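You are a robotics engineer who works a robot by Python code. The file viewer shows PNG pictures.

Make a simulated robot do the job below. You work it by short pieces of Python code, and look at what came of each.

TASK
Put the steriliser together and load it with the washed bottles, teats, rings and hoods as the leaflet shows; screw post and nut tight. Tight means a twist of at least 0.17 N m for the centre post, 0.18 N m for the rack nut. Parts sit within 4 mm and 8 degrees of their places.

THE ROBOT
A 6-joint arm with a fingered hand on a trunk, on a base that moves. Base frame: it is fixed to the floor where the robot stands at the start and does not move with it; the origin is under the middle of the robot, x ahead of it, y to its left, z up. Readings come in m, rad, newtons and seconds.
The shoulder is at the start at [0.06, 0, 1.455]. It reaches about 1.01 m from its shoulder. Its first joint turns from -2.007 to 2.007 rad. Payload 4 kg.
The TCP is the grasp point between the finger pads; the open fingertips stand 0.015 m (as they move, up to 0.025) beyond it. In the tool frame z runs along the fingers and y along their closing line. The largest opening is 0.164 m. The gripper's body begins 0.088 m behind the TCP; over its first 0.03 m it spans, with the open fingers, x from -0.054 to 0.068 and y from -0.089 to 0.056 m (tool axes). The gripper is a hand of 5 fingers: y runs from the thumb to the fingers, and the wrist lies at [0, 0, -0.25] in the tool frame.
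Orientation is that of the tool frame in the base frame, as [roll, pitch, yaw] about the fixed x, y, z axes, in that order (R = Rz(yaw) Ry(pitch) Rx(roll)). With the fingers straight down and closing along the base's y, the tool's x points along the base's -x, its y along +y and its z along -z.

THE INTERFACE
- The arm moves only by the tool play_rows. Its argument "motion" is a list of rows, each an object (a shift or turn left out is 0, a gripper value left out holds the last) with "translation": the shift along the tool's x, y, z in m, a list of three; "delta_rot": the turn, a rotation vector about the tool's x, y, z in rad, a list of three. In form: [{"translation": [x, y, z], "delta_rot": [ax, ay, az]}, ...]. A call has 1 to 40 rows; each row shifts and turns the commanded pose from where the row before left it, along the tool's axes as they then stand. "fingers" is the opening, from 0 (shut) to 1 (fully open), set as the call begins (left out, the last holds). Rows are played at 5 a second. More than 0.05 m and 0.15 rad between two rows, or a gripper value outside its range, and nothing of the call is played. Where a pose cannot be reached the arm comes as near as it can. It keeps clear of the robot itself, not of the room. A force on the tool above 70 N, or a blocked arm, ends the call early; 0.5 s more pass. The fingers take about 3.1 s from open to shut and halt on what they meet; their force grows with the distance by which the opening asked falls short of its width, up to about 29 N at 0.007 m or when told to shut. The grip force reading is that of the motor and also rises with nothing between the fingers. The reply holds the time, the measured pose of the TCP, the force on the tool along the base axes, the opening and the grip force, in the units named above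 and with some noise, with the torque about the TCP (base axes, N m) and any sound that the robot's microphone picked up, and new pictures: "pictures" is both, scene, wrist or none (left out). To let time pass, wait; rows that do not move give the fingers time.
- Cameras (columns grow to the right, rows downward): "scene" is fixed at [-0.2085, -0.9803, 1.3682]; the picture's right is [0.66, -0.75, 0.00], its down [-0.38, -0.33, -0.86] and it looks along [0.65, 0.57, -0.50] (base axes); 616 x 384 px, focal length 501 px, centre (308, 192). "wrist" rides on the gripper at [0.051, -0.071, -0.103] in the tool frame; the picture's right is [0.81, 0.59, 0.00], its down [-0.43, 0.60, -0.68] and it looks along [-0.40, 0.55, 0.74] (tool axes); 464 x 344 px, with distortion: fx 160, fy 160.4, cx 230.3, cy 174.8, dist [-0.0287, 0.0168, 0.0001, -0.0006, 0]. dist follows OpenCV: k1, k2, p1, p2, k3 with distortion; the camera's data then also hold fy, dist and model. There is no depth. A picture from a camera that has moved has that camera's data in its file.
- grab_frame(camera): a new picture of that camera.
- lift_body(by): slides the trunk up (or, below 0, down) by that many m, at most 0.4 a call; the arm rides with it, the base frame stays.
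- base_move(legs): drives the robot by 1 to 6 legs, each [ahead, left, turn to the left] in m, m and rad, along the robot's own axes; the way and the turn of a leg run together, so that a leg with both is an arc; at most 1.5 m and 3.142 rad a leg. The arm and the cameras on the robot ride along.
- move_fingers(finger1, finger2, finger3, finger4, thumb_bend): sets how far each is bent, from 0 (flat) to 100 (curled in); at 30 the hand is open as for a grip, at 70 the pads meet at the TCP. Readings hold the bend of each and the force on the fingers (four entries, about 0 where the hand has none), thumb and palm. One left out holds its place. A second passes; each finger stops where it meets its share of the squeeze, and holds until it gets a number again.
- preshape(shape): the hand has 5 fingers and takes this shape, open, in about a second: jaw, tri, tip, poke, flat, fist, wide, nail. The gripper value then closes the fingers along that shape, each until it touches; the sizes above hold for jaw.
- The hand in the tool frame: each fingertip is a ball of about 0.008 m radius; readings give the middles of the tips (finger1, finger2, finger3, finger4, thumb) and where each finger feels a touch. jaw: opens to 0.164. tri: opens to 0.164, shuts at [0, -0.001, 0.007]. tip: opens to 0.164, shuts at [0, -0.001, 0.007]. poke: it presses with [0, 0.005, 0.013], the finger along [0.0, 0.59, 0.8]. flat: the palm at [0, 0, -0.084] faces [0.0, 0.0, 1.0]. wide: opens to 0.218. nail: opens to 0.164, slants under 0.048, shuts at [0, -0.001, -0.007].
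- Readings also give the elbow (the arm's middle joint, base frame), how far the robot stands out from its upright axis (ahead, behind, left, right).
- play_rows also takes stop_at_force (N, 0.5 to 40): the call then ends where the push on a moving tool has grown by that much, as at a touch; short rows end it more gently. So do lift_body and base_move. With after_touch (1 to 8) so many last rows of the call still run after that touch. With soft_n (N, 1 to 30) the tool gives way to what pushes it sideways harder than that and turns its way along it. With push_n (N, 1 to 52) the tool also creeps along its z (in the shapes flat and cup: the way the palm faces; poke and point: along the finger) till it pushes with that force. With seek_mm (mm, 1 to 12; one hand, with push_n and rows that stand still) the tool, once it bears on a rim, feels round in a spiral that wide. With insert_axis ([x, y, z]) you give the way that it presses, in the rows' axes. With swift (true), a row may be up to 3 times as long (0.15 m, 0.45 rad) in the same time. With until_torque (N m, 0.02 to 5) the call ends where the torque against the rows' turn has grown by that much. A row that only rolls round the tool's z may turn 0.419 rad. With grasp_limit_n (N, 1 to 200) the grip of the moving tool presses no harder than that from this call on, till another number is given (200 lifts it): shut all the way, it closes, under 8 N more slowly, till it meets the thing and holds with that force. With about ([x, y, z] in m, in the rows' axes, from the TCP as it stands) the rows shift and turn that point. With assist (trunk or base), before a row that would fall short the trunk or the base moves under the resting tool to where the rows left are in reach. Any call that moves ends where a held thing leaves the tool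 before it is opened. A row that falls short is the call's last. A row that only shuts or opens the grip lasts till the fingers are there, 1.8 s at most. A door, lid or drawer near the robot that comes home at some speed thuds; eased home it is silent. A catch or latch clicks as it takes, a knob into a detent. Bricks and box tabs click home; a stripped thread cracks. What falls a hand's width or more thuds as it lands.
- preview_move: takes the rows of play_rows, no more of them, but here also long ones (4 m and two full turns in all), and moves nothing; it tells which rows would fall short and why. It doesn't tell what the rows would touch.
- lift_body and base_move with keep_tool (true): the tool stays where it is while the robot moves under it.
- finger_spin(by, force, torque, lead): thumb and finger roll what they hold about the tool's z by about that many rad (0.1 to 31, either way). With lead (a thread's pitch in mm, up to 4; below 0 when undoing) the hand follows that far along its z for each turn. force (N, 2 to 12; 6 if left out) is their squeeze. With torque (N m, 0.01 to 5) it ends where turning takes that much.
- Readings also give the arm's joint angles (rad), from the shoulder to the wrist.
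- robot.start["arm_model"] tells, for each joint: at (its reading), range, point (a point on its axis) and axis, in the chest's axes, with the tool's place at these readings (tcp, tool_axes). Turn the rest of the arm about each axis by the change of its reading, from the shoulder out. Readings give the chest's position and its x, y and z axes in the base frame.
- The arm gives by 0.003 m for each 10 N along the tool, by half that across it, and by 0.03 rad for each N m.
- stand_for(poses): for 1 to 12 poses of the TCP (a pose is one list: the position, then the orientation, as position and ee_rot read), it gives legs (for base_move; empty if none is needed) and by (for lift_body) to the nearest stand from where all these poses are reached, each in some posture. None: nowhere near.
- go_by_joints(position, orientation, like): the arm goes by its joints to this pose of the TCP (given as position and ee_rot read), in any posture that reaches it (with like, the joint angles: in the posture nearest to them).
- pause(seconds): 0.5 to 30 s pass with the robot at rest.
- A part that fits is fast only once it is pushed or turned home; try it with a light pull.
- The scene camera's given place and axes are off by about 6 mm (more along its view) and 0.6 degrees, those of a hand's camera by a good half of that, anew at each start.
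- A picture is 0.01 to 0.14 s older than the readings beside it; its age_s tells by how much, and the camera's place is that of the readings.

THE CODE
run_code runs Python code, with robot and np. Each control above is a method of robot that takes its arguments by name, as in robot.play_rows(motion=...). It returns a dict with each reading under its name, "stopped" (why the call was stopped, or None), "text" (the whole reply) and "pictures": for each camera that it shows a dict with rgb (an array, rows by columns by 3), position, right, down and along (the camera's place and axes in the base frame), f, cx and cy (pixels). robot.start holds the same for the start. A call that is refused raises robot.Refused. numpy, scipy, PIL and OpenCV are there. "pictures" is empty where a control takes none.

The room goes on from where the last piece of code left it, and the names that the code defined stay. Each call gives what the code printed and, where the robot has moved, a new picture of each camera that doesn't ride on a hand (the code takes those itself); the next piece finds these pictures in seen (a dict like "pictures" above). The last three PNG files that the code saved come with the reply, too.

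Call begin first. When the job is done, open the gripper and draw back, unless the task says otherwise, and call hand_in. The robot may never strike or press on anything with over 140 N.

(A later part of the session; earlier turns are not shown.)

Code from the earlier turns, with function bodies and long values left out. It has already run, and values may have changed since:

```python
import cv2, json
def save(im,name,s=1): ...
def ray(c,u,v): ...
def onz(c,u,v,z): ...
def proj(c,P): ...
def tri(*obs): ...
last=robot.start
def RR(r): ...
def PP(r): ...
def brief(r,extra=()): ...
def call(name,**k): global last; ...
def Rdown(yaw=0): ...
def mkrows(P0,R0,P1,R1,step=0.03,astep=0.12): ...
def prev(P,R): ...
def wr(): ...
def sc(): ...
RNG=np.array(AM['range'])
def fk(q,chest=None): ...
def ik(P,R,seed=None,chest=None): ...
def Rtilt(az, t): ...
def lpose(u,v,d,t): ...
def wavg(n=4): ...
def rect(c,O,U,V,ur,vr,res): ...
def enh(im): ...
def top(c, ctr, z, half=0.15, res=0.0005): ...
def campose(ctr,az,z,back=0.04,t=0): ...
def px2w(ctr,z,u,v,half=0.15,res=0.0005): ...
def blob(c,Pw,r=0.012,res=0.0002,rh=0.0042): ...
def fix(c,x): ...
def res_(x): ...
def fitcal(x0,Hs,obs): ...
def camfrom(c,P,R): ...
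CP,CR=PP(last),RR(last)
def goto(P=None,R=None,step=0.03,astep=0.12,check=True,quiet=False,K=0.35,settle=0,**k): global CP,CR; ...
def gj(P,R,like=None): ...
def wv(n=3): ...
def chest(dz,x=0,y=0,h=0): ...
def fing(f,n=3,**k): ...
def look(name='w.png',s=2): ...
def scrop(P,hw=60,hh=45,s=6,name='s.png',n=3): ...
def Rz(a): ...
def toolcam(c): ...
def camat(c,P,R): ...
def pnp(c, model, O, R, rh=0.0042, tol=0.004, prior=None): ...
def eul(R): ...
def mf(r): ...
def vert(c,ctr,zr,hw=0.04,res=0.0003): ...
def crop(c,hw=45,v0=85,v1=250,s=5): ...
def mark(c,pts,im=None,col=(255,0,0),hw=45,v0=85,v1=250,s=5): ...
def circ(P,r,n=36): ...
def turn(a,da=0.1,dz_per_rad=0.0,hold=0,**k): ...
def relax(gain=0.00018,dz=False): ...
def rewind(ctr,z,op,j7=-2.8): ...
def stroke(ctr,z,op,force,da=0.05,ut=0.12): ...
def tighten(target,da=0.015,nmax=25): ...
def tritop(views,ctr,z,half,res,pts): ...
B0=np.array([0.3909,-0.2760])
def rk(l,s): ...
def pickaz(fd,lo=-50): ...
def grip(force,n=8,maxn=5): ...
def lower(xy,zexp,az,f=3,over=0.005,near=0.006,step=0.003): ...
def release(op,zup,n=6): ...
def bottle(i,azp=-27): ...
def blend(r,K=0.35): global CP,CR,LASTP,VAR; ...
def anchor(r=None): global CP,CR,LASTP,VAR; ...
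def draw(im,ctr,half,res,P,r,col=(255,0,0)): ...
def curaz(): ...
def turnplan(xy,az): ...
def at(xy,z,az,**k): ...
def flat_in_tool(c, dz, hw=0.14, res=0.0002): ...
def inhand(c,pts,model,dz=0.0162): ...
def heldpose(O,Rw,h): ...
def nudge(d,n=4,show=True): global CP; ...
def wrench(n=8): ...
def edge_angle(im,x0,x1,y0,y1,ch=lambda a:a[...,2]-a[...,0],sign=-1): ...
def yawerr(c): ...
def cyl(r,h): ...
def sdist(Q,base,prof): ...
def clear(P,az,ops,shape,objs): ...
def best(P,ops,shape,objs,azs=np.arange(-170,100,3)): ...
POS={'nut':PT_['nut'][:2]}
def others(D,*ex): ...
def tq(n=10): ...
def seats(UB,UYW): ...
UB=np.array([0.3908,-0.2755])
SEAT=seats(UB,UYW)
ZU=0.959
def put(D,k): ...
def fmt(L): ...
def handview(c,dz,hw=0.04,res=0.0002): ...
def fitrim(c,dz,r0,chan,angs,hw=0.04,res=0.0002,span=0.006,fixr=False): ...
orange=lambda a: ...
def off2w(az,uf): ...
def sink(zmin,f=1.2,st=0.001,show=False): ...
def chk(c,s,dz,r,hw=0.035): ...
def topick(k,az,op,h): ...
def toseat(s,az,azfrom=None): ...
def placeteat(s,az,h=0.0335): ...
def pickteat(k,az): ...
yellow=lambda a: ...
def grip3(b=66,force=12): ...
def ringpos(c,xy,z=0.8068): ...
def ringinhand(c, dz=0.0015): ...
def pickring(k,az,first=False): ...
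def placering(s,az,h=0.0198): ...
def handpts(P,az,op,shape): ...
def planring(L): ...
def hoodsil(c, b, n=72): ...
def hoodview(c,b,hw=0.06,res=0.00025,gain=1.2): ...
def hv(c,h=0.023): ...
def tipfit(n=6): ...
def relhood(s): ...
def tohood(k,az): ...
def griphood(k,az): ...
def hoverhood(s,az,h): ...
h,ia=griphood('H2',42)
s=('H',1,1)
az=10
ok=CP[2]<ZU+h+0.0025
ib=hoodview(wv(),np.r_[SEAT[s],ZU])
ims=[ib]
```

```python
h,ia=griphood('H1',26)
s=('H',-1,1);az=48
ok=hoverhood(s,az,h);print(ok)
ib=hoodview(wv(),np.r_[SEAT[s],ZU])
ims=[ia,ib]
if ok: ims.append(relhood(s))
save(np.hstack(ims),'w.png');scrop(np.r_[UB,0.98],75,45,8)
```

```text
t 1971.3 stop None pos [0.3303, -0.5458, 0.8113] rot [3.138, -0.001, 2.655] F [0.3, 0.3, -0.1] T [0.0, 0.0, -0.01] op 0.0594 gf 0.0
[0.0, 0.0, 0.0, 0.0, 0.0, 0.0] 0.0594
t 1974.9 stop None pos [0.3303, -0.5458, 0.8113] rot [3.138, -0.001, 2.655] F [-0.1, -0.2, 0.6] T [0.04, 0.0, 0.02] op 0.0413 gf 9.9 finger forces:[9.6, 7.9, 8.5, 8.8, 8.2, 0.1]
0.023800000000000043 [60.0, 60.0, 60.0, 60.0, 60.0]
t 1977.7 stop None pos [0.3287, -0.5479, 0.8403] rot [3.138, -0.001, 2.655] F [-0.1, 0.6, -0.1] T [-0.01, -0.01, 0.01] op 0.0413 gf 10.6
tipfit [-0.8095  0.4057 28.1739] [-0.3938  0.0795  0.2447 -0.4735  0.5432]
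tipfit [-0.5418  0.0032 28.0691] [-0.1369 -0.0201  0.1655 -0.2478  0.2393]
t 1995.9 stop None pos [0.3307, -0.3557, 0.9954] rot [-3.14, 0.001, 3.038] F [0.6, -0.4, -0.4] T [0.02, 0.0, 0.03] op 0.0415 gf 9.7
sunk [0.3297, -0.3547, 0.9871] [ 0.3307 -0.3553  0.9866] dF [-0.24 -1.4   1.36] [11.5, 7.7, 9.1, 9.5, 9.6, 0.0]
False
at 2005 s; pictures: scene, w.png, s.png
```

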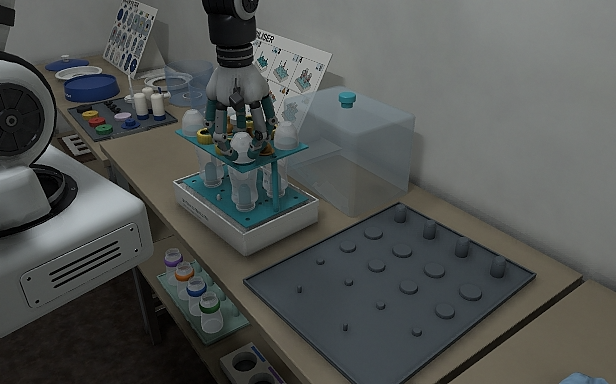

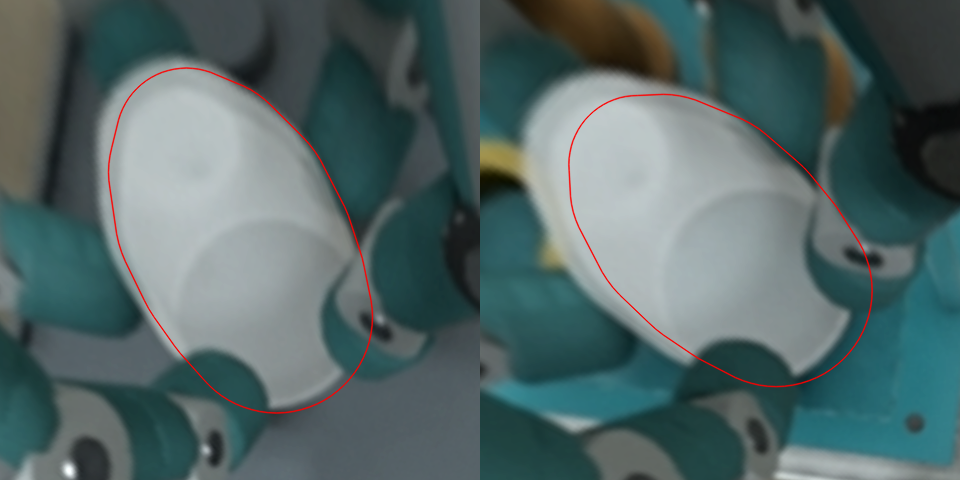

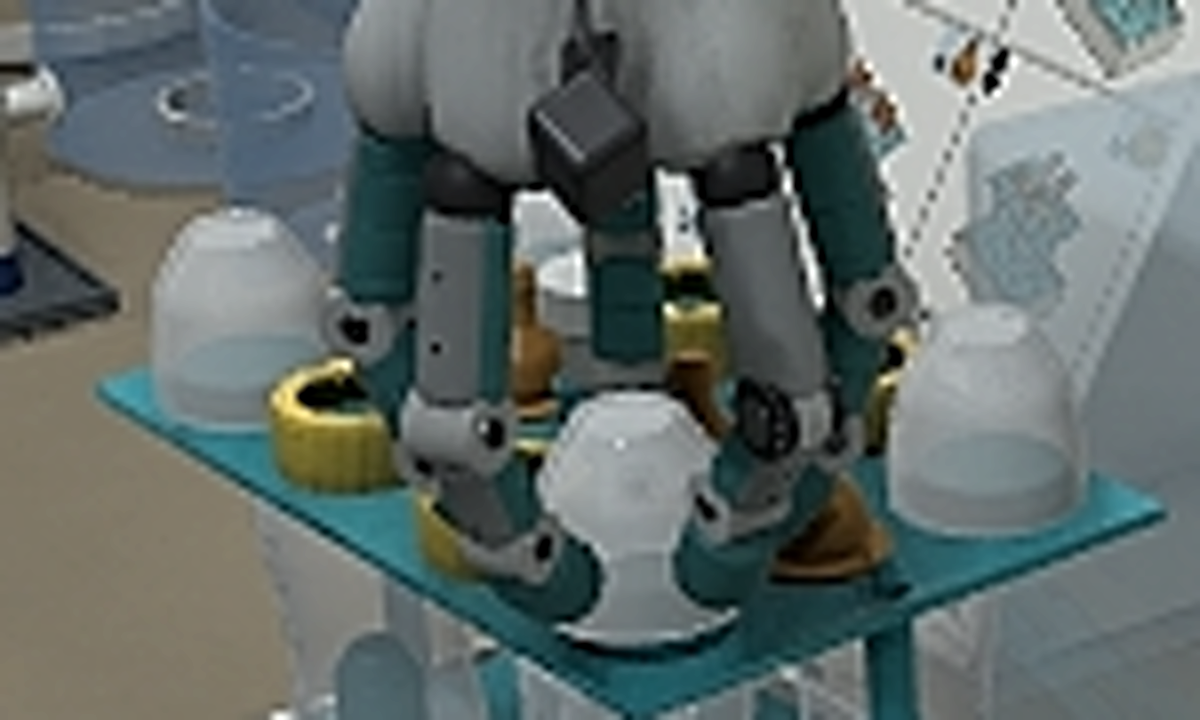

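```python
r=nudge([0.0,-0.0013,0.001],4,True)
r=sink(ZU+h+0.0002,f=1.0)
ok=CP[2]<ZU+h+0.0015;print(ok)
ib=hoodview(wv(),np.r_[SEAT[s],ZU])
ims=[ib]
if ok: ims.append(relhood(s))
save(np.hstack(ims),'w.png');scrop(np.r_[UB,0.98],75,45,8)
```

```text
[0.3312, -0.3557, 0.9871] F [0.11, 0.0, -0.1] T [0.0, -0.01, -0.03] None
sunk [0.3298, -0.3574, 0.9828] [ 0.3307 -0.3566  0.9826] dF [ 0.02 -0.12 -0.3 ] [10.6, 8.4, 9.6, 8.6, 8.9, 0.1]
True
0.0509 [0.0, 0.0, 0.1, 0.0, 0.0, 0.0] [58.0, 57.0, 58.0, 58.0, 58.0] [0.2, 0.0, -0.5]
at 2019 s; pictures: scene, w.png, s.png
```

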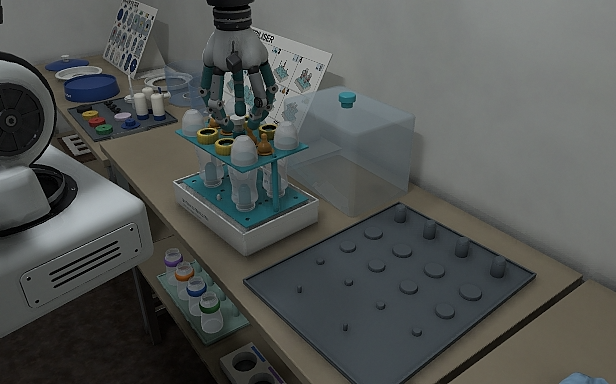

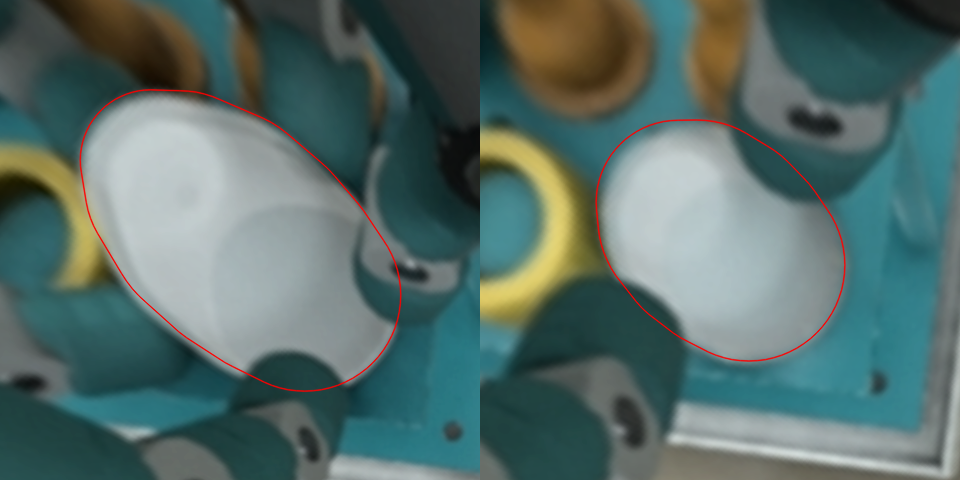

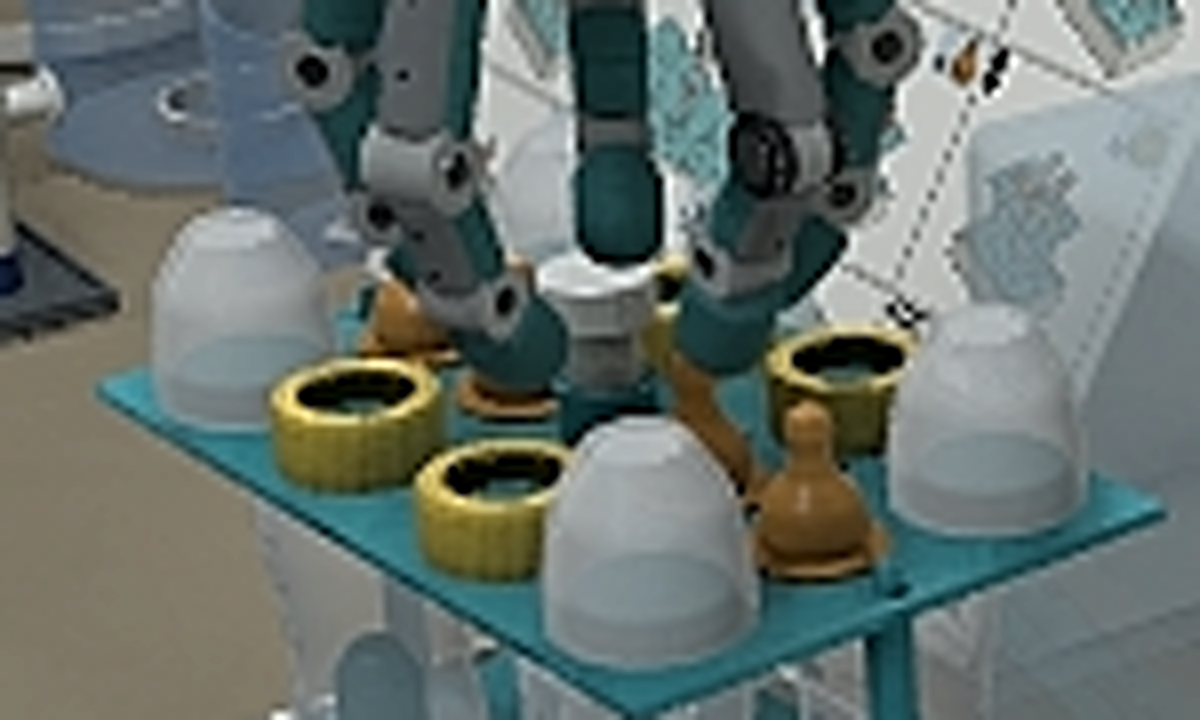

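```python
goto([CP[0],CP[1],1.10],step=0.02,quiet=True)
```

```text
at 2020 s; pictures: scene
```

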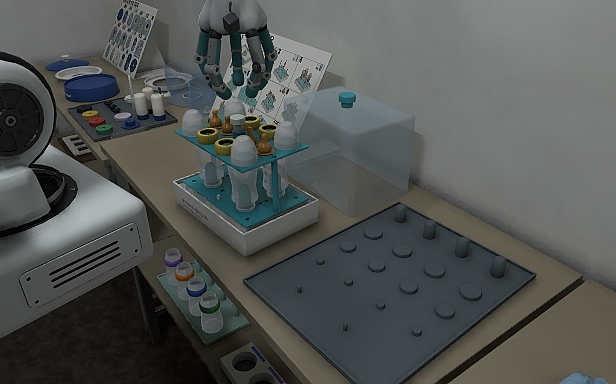

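```python
path=[(0.634,-0.357,0.985),(0.634,-0.357,1.10),(0.60,-0.35,1.25),(0.634,-0.357,1.25),(0.391,-0.276,1.25),(0.391,-0.276,1.03)]
print(RNG)
for bx,by in ((-0.1376,-0.4396),(-0.09,-0.32)):
  print('dist to table',0.293-(0.978*bx-0.208*by))
  for dz in (-0.26,-0.16,-0.08,0):
    out=[]
    for P in path:
        q,e=ik(np.array(P),Rtilt(0,0),chest=chest(dz,bx,by));out.append((e,round(q[1],2),round(q[3],2),round(q[5],2)))
    print(bx,by,dz,out)
```

```text
[[-1.9548  1.9548]
 [-0.3142  2.7053]
 [ 0.      0.    ]
 [ 0.0349  2.5656]
 [-2.8623  2.8623]
 [-1.4137  1.4137]
 [-3.002   3.002 ]]
dist to table 0.336136
-0.1376 -0.4396 -0.26 [(0.0, np.float64(1.04), np.float64(0.89), np.float64(1.21)), (0.0021, np.float64(0.94), np.float64(0.78), np.float64(1.41)), (0.0402, np.float64(0.61), np.float64(1.0), np.float64(1.41)), (0.0524, np.float64(0.69), np.float64(0.89), np.float64(1.41)), (0.0, np.float64(0.15), np.float64(1.61), np.float64(1.38)), (0.0, np.float64(0.36), np.float64(1.91), np.float64(0.87))]
-0.1376 -0.4396 -0.16 [(0.0, np.float64(1.18), np.float64(0.88), np.float64(1.08)), (0.0, np.float64(1.02), np.float64(0.89), np.float64(1.24)), (0.0029, np.float64(0.77), np.float64(0.95), np.float64(1.41)), (0.0172, np.float64(0.84), np.float64(0.84), np.float64(1.41)), (0.0, np.float64(0.21), np.float64(1.79), np.float64(1.14)), (0.0, np.float64(0.55), np.float64(1.94), np.float64(0.66))]
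-0.1376 -0.4396 -0.08 [(0.0, np.float64(1.34), np.float64(0.79), np.float64(1.01)), (0.0, np.float64(1.12), np.float64(0.9), np.float64(1.12)), (0.0, np.float64(0.82), np.float64(1.05), np.float64(1.26)), (0.0, np.float64(0.96), np.float64(0.81), np.float64(1.37)), (0.0, np.float64(0.3), np.float64(1.88), np.float64(0.96)), (0.0, np.float64(0.72), np.float64(1.9), np.float64(0.51))]
-0.1376 -0.4396 0 [(0.0, np.float64(1.56), np.float64(0.57), np.float64(1.01)), (0.0, np.float64(1.27), np.float64(0.84), np.float64(1.03)), (0.0, np.float64(0.91), np.float64(1.12), np.float64(1.12)), (0.0, np.float64(1.03), np.float64(0.89), np.float64(1.22)), (0.0, np.float64(0.43), np.float64(1.93), np.float64(0.78)), (0.0, np.float64(0.92), np.float64(1.83), np.float64(0.39))]
dist to table 0.31445999999999996
-0.09 -0.32 -0.26 [(0.0, np.float64(0.86), np.float64(1.22), np.float64(1.07)), (0.0, np.float64(0.74), np.float64(1.13), np.float64(1.28)), (0.0232, np.float64(0.49), np.float64(1.17), np.float64(1.41)), (0.034, np.float64(0.57), np.float64(1.06), np.float64(1.41)), (0.0, np.float64(-0.06), np.float64(1.84), np.float64(1.35)), (0.0, np.float64(0.19), np.float64(2.15), np.float64(0.8))]
-0.09 -0.32 -0.16 [(0.0, np.float64(1.01), np.float64(1.21), np.float64(0.92)), (0.0, np.float64(0.84), np.float64(1.21), np.float64(1.09)), (0.0, np.float64(0.59), np.float64(1.24), np.float64(1.31)), (0.0, np.float64(0.71), np.float64(1.04), np.float64(1.39)), (0.0, np.float64(0.01), np.float64(2.02), np.float64(1.1)), (0.0, np.float64(0.41), np.float64(2.18), np.float64(0.56))]
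-0.09 -0.32 -0.08 [(0.0, np.float64(1.16), np.float64(1.15), np.float64(0.83)), (0.0, np.float64(0.95), np.float64(1.22), np.float64(0.97)), (0.0, np.float64(0.65), np.float64(1.34), np.float64(1.15)), (0.0, np.float64(0.76), np.float64(1.16), np.float64(1.22)), (0.0, np.float64(0.12), np.float64(2.12), np.float64(0.9)), (0.0, np.float64(0.61), np.float64(2.14), np.float64(0.38))]
-0.09 -0.32 0 [(0.0, np.float64(1.35), np.float64(1.02), np.float64(0.78)), (0.0, np.float64(1.09), np.float64(1.18), np.float64(0.87)), (0.0, np.float64(0.75), np.float64(1.39), np.float64(1.0)), (0.0, np.float64(0.85), np.float64(1.22), np.float64(1.07)), (0.0, np.float64(0.27), np.float64(2.17), np.float64(0.7)), (0.0, np.float64(0.83), np.float64(2.06), np.float64(0.24))]
at 2020 s; pictures: none, as the robot has not moved
```

```python
r=call('lift_body',by=0.20);anchor(r);print(r['position'],r['chest position'],r['stopped'])
call('preshape',shape='wide');call('preshape',shape='fist')
P,R=campose(UB,-7,1.26,0.02);goto(P,R,settle=3)
vr=wv();im=top(vr,UB,ZU+0.01,0.16,0.0004)
save(np.clip(im*1.3,0,255).astype(np.uint8),'a.png')
LK=np.array([0.634,-0.357])
P,R=campose(LK,-12,1.24,0.10);print(P);goto(P,R,settle=3)
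vl1=wv();save(vl1['rgb'],'b.png',2)
save(np.clip(top(vl1,LK,0.98,0.18,0.0004)*1.3,0,255).astype(np.uint8),'c.png')
```

```text
[0.3306, -0.3576, 1.3009] [-0.1353, -0.4364, 1.3937] None
t 2028.7 stop None pos [0.4569, -0.2834, 1.157] rot [-3.141, 0.001, 2.077] F [-0.1, -0.2, 0.3] T [-0.01, 0.0, 0.01] op 0.0 gf 0.1
[ 0.6218 -0.3539  1.137 ]
t 2031.2 stop None pos [0.6224, -0.3528, 1.135] rot [-3.141, 0.002, 1.993] F [0.7, 0.3, -0.3] T [-0.02, 0.01, -0.02] op 0.0 gf 0.0
at 2031 s; pictures: scene, a.png, b.png, c.png
```

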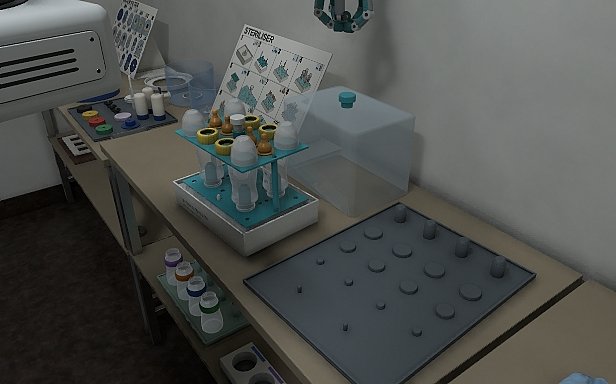

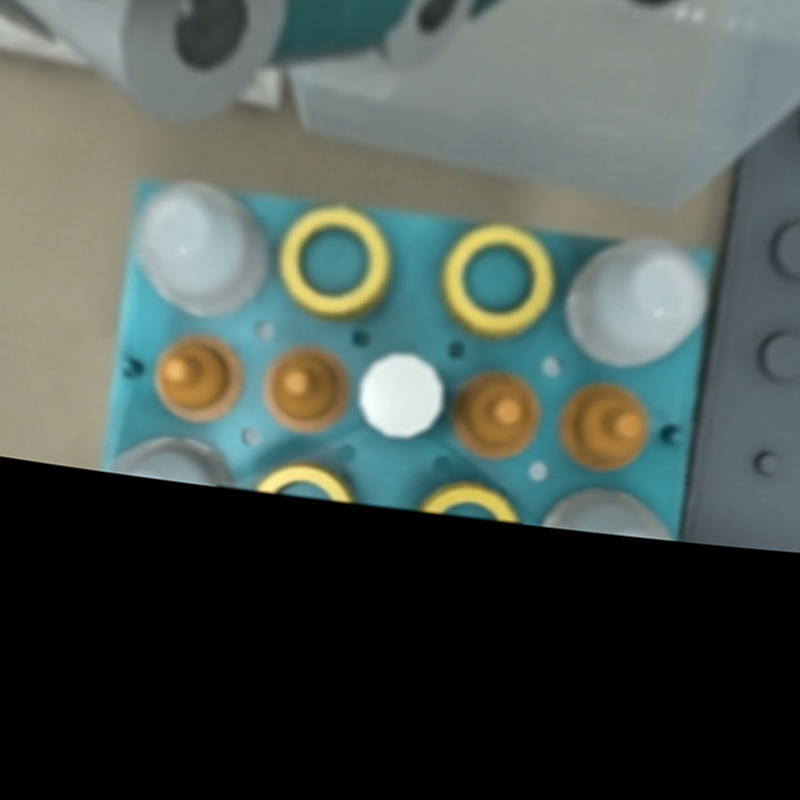

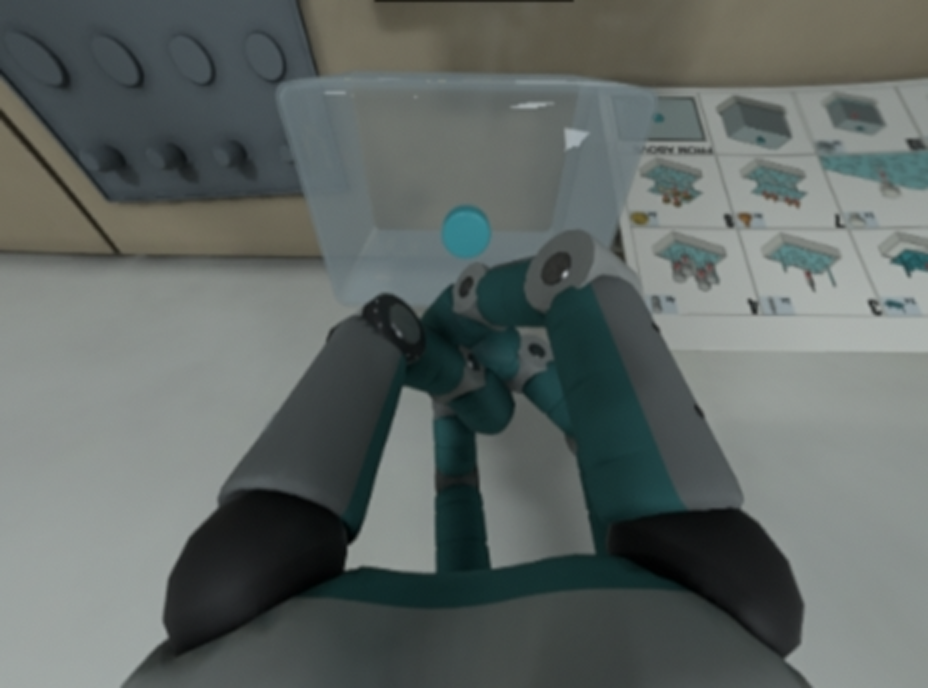

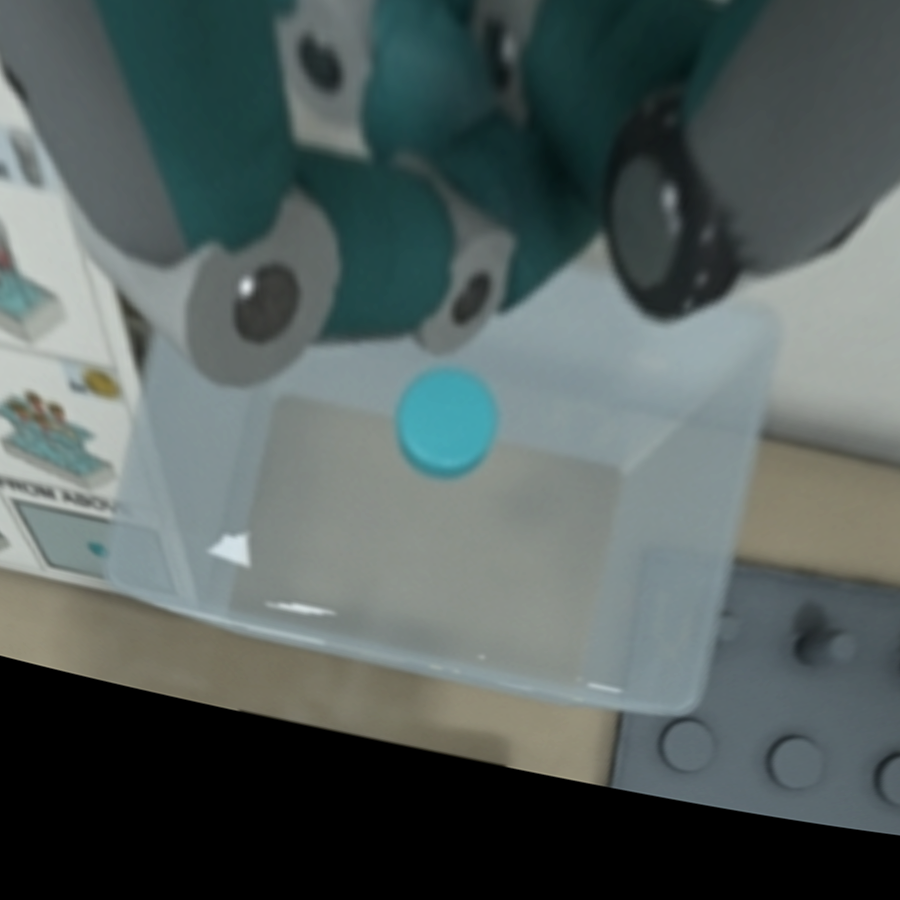

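```python
VL=[vl1]
for az,zc,back in ((-12,1.20,0.17),(-60,1.20,0.10),(40,1.20,0.09)):
    P,R=campose(LK,az,zc,back);print(P)
    call('preshape',shape='wide') if len(VL)==1 else None
    goto(P,R,settle=3,quiet=True);VL.append(wv())
ims=[np.clip(top(v,LK,0.998,0.04,0.0002)*1.2,0,255).astype(np.uint8) for v in VL]
save(np.hstack(ims),'a.png')
save(np.hstack([v['rgb'] for v in VL[1:]]),'b.png')
scrop(np.r_[LK,0.985],30,22,16)
```

```text
[ 0.5533 -0.3394  1.097 ]
[ 0.6281 -0.3459  1.097 ]
[ 0.6317 -0.3583  1.097 ]
at 2039 s; pictures: scene, a.png, b.png, s.png
```

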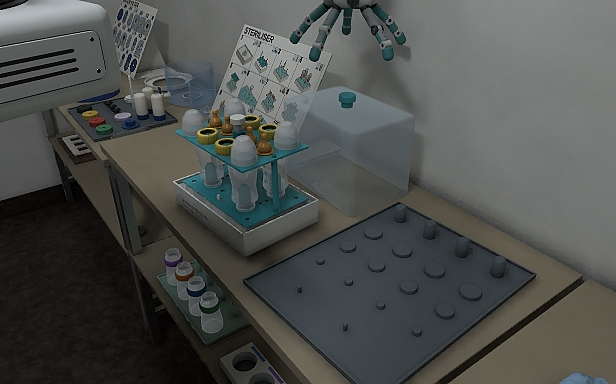

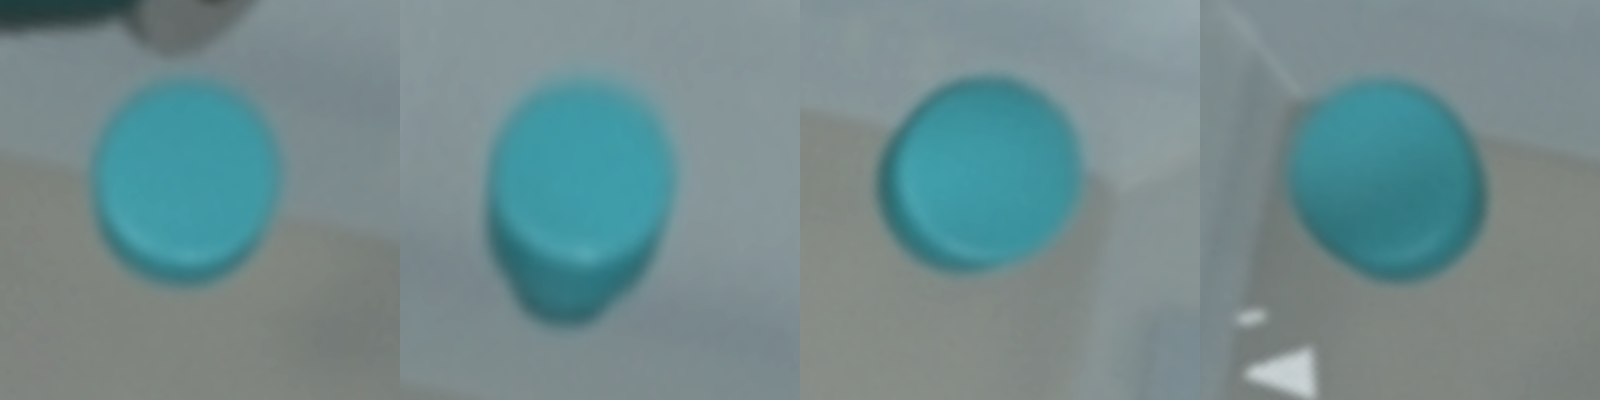

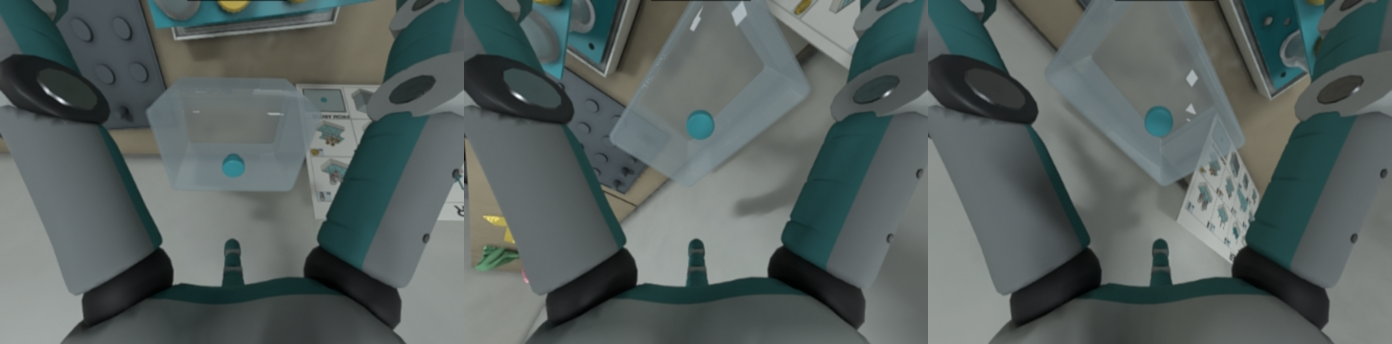

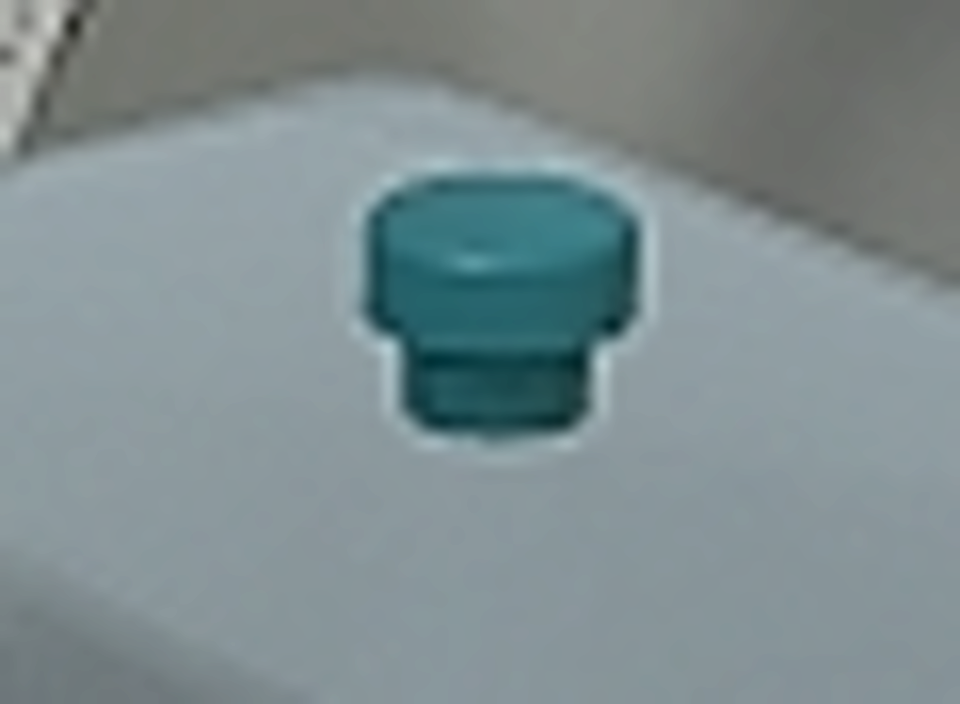

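```python
print(last['finger forces'],last['wrist_force'])
LK=np.array([0.6398,-0.3543])
call('preshape',shape='jaw');fing(0.36,6)
def rv(c,ctr,z,yaw,hu=0.16,hv=0.12,res=0.0004):
    # rectified view; up = short axis (yaw-90), right = -long axis
    a=np.radians(yaw);L=np.array([np.cos(a),np.sin(a),0]);S=np.array([np.sin(a),-np.cos(a),0])
    return rect(c,np.array([ctr[0],ctr[1],z]),-L,S,(-hu,hu),(-hv,hv),res)
def enh(im,lo=2,hi=99):
    a,b=np.percentile(im,(lo,hi));return np.ascontiguousarray(np.clip((im.astype(float)-a)/(b-a)*255,0,255).astype(np.uint8))
def box(im,l,w,hu=0.16,hv=0.12,res=0.0004,col=(255,0,0),n=14):
    for t in np.linspace(-1,1,n):
        for u,v in ((t*l/2,w/2),(t*l/2,-w/2),(l/2,t*w/2),(-l/2,t*w/2)):
            cv2.circle(im,(int(round((hu+u)/res)),int(round((hv+v)/res))),1,col,-1)
    return im
ims=[box(enh(rv(v,LK,0.785,78)),0.252,0.167) for v in VL]
save(np.vstack([np.hstack(ims[:2]),np.hstack(ims[2:])]),'a.png')
ims=[box(enh(rv(v,LK,0.967,78)),0.252,0.167) for v in VL]
save(np.vstack([np.hstack(ims[:2]),np.hstack(ims[2:])]),'b.png')
```

```text
[0.0, 0.1, 0.1, 0.0, 0.1, 0.1] [-0.3, -0.2, 0.0]
at 2044 s; pictures: scene, a.png, b.png
```

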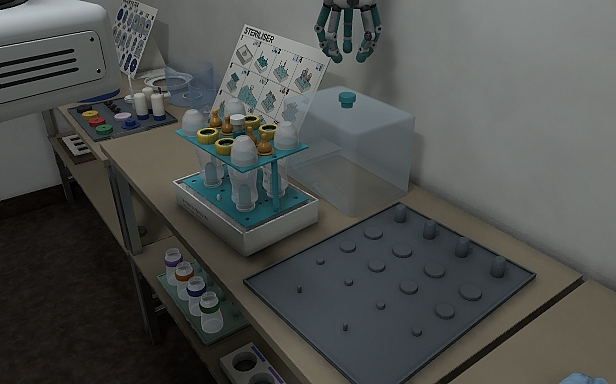

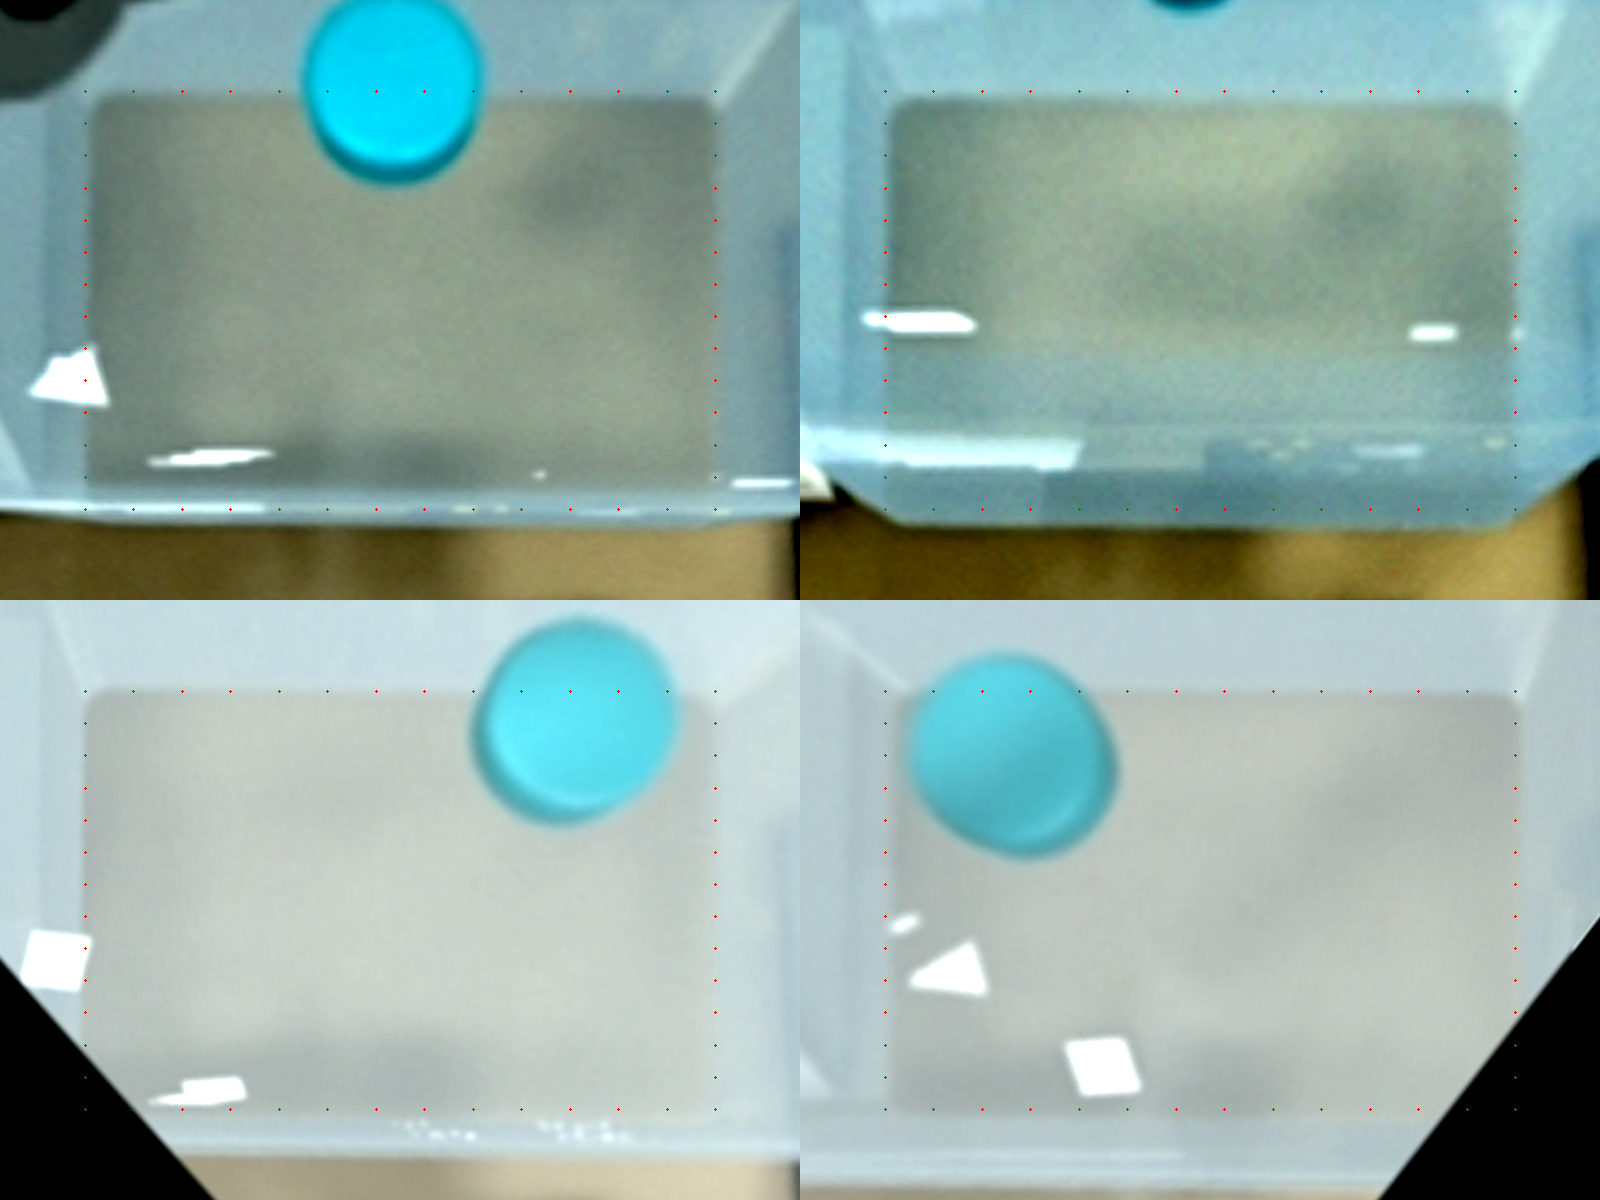

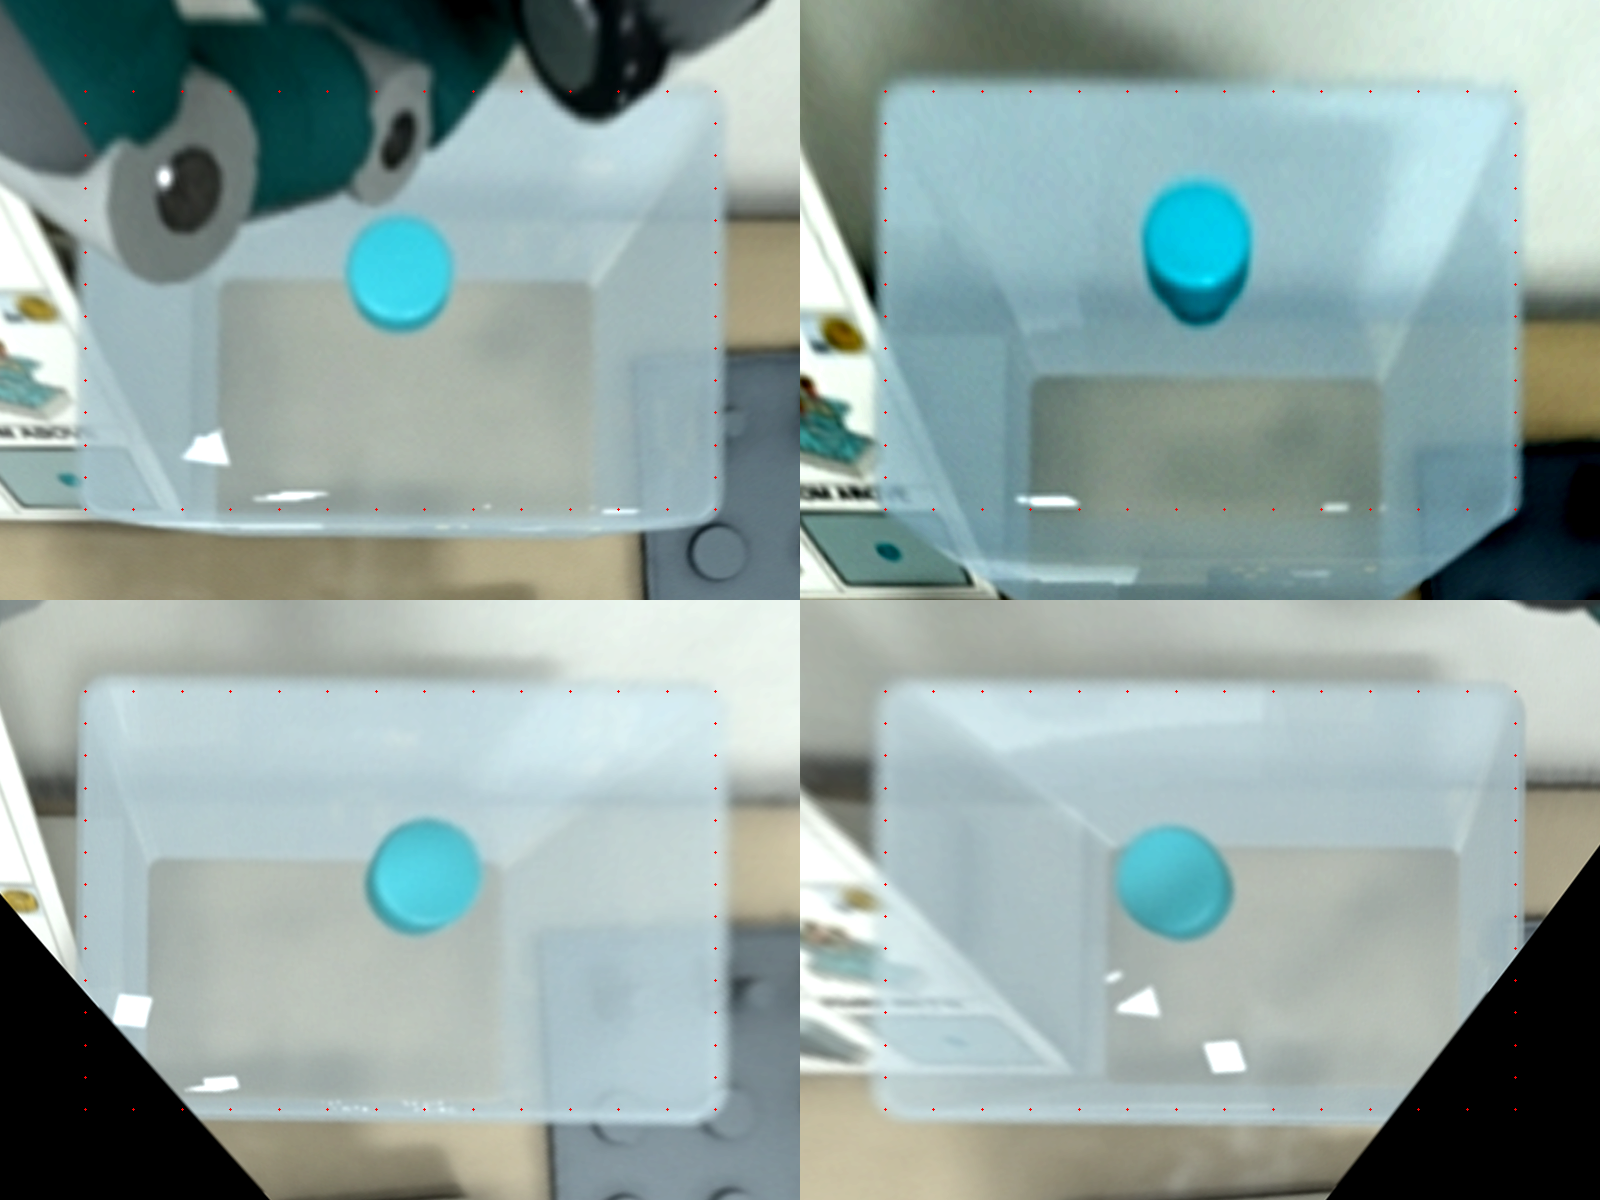

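```python
at((0.50,-0.31),1.12,-7,quiet=True)
call('preshape',shape='wide')
VB=[]
for az,zc,back in ((-7.35,1.20,0.17),(82.65,1.20,0.19),(-97.35,1.20,0.19)):
    P,R=campose(B0[:2],az,zc,back);print(P)
    at(P[:2],P[2],az,settle=3,quiet=True,step=0.02);VB.append(wv(5))
ims=[box(enh(rv(v,B0,0.84,82.65,0.16,0.12,0.0004),1,99.8),0.272,0.187) for v in VB]
save(np.vstack([np.hstack(ims[:2]),np.hstack([ims[2],ims[2]*0])]),'a.png')
save(np.hstack([v['rgb'] for v in VB]),'b.png')
```

```text
[ 0.3091 -0.265   1.097 ]
[ 0.3773 -0.3777  1.097 ]
[ 0.4045 -0.1743  1.097 ]
at 2060 s; pictures: scene, a.png, b.png
```

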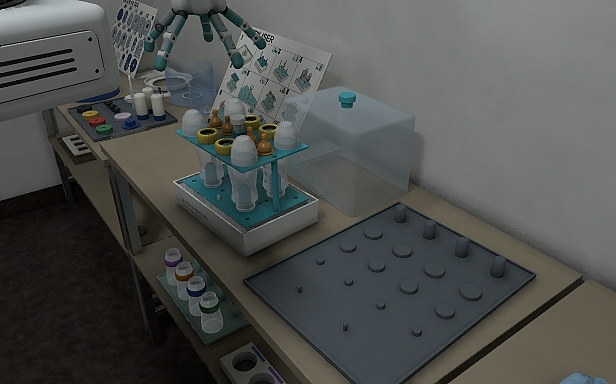

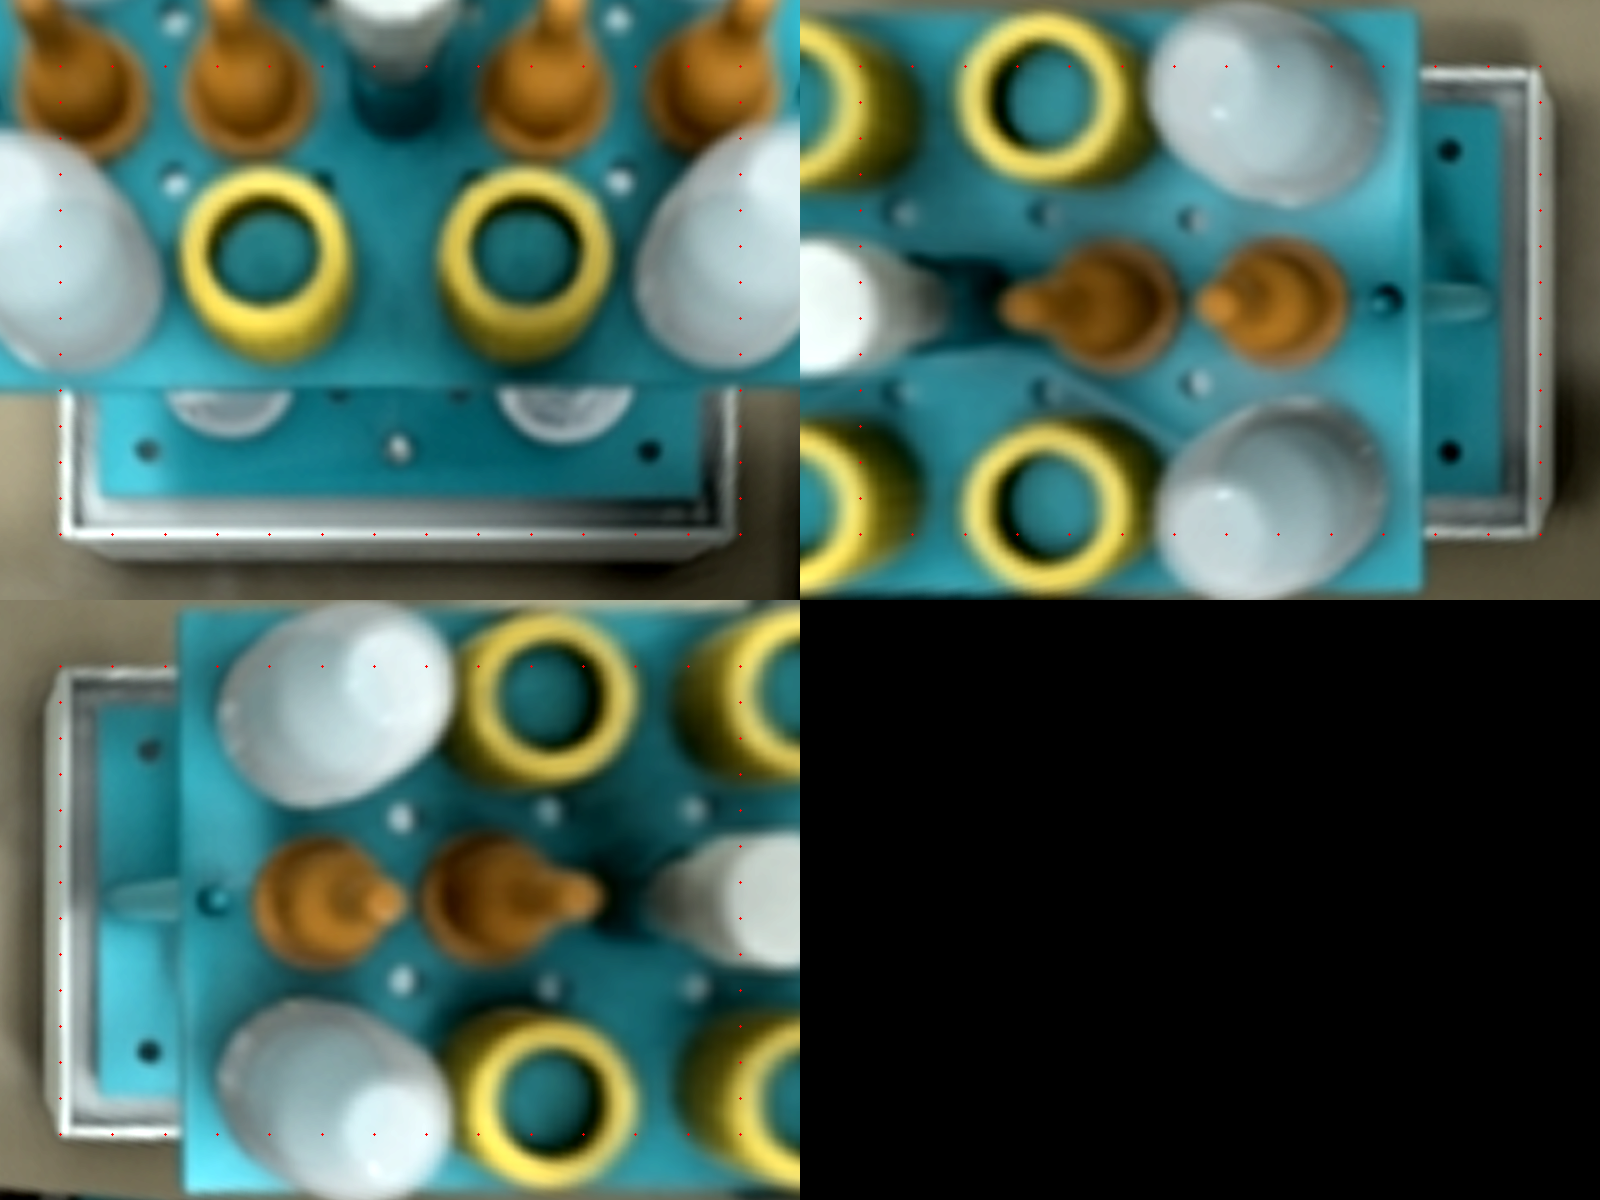

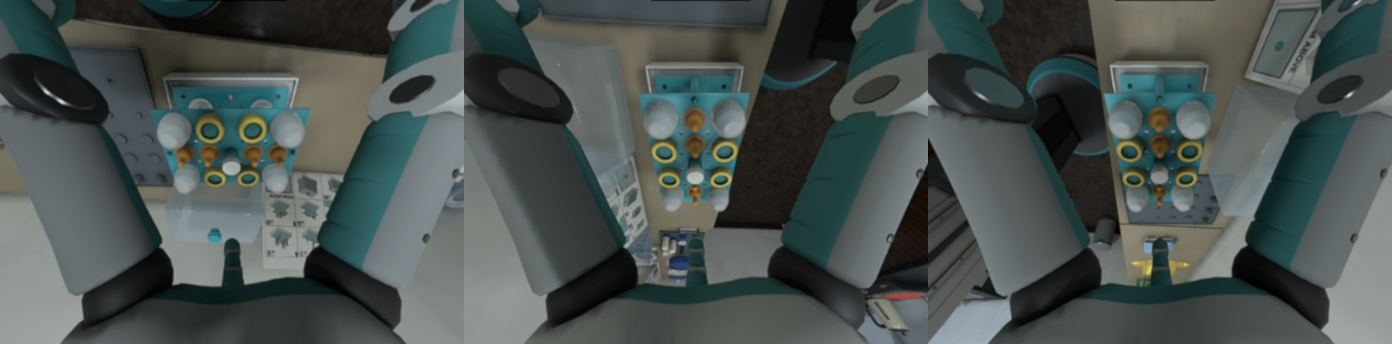

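```python
BL=np.array([0.3902,-0.2759]);LYW=77.6
call('preshape',shape='jaw');fing(0.33,6)
at((0.50,-0.31),1.10,-12.4,quiet=True,step=0.02)
at(LK,1.06,-12.4,quiet=True,step=0.015,settle=2)
at(LK,1.03,-12.4,step=0.005,settle=3,stop_at_force=3)
c=wv(5)
im=draw(np.clip(top(c,LK,0.998,0.04,0.0002)*1.2,0,255).astype(np.uint8),LK,0.04,0.0002,LK,0.0185)
save(im,'w.png',2)
vlid0=c
save(np.hstack([box(enh(rv(c,LK,0.785,LYW),1,99),0.251,0.169),box(enh(rv(c,LK,0.967,LYW),1,99),0.259,0.175)]),'a.png')
```

```text
t 2072.1 stop None pos [0.6405, -0.3529, 1.0304] rot [3.141, -0.003, 1.985] F [-1.1, 0.2, -0.8] T [0.01, 0.01, -0.01] op 0.0549 gf 0.0
at 2072 s; pictures: scene, w.png, a.png
```

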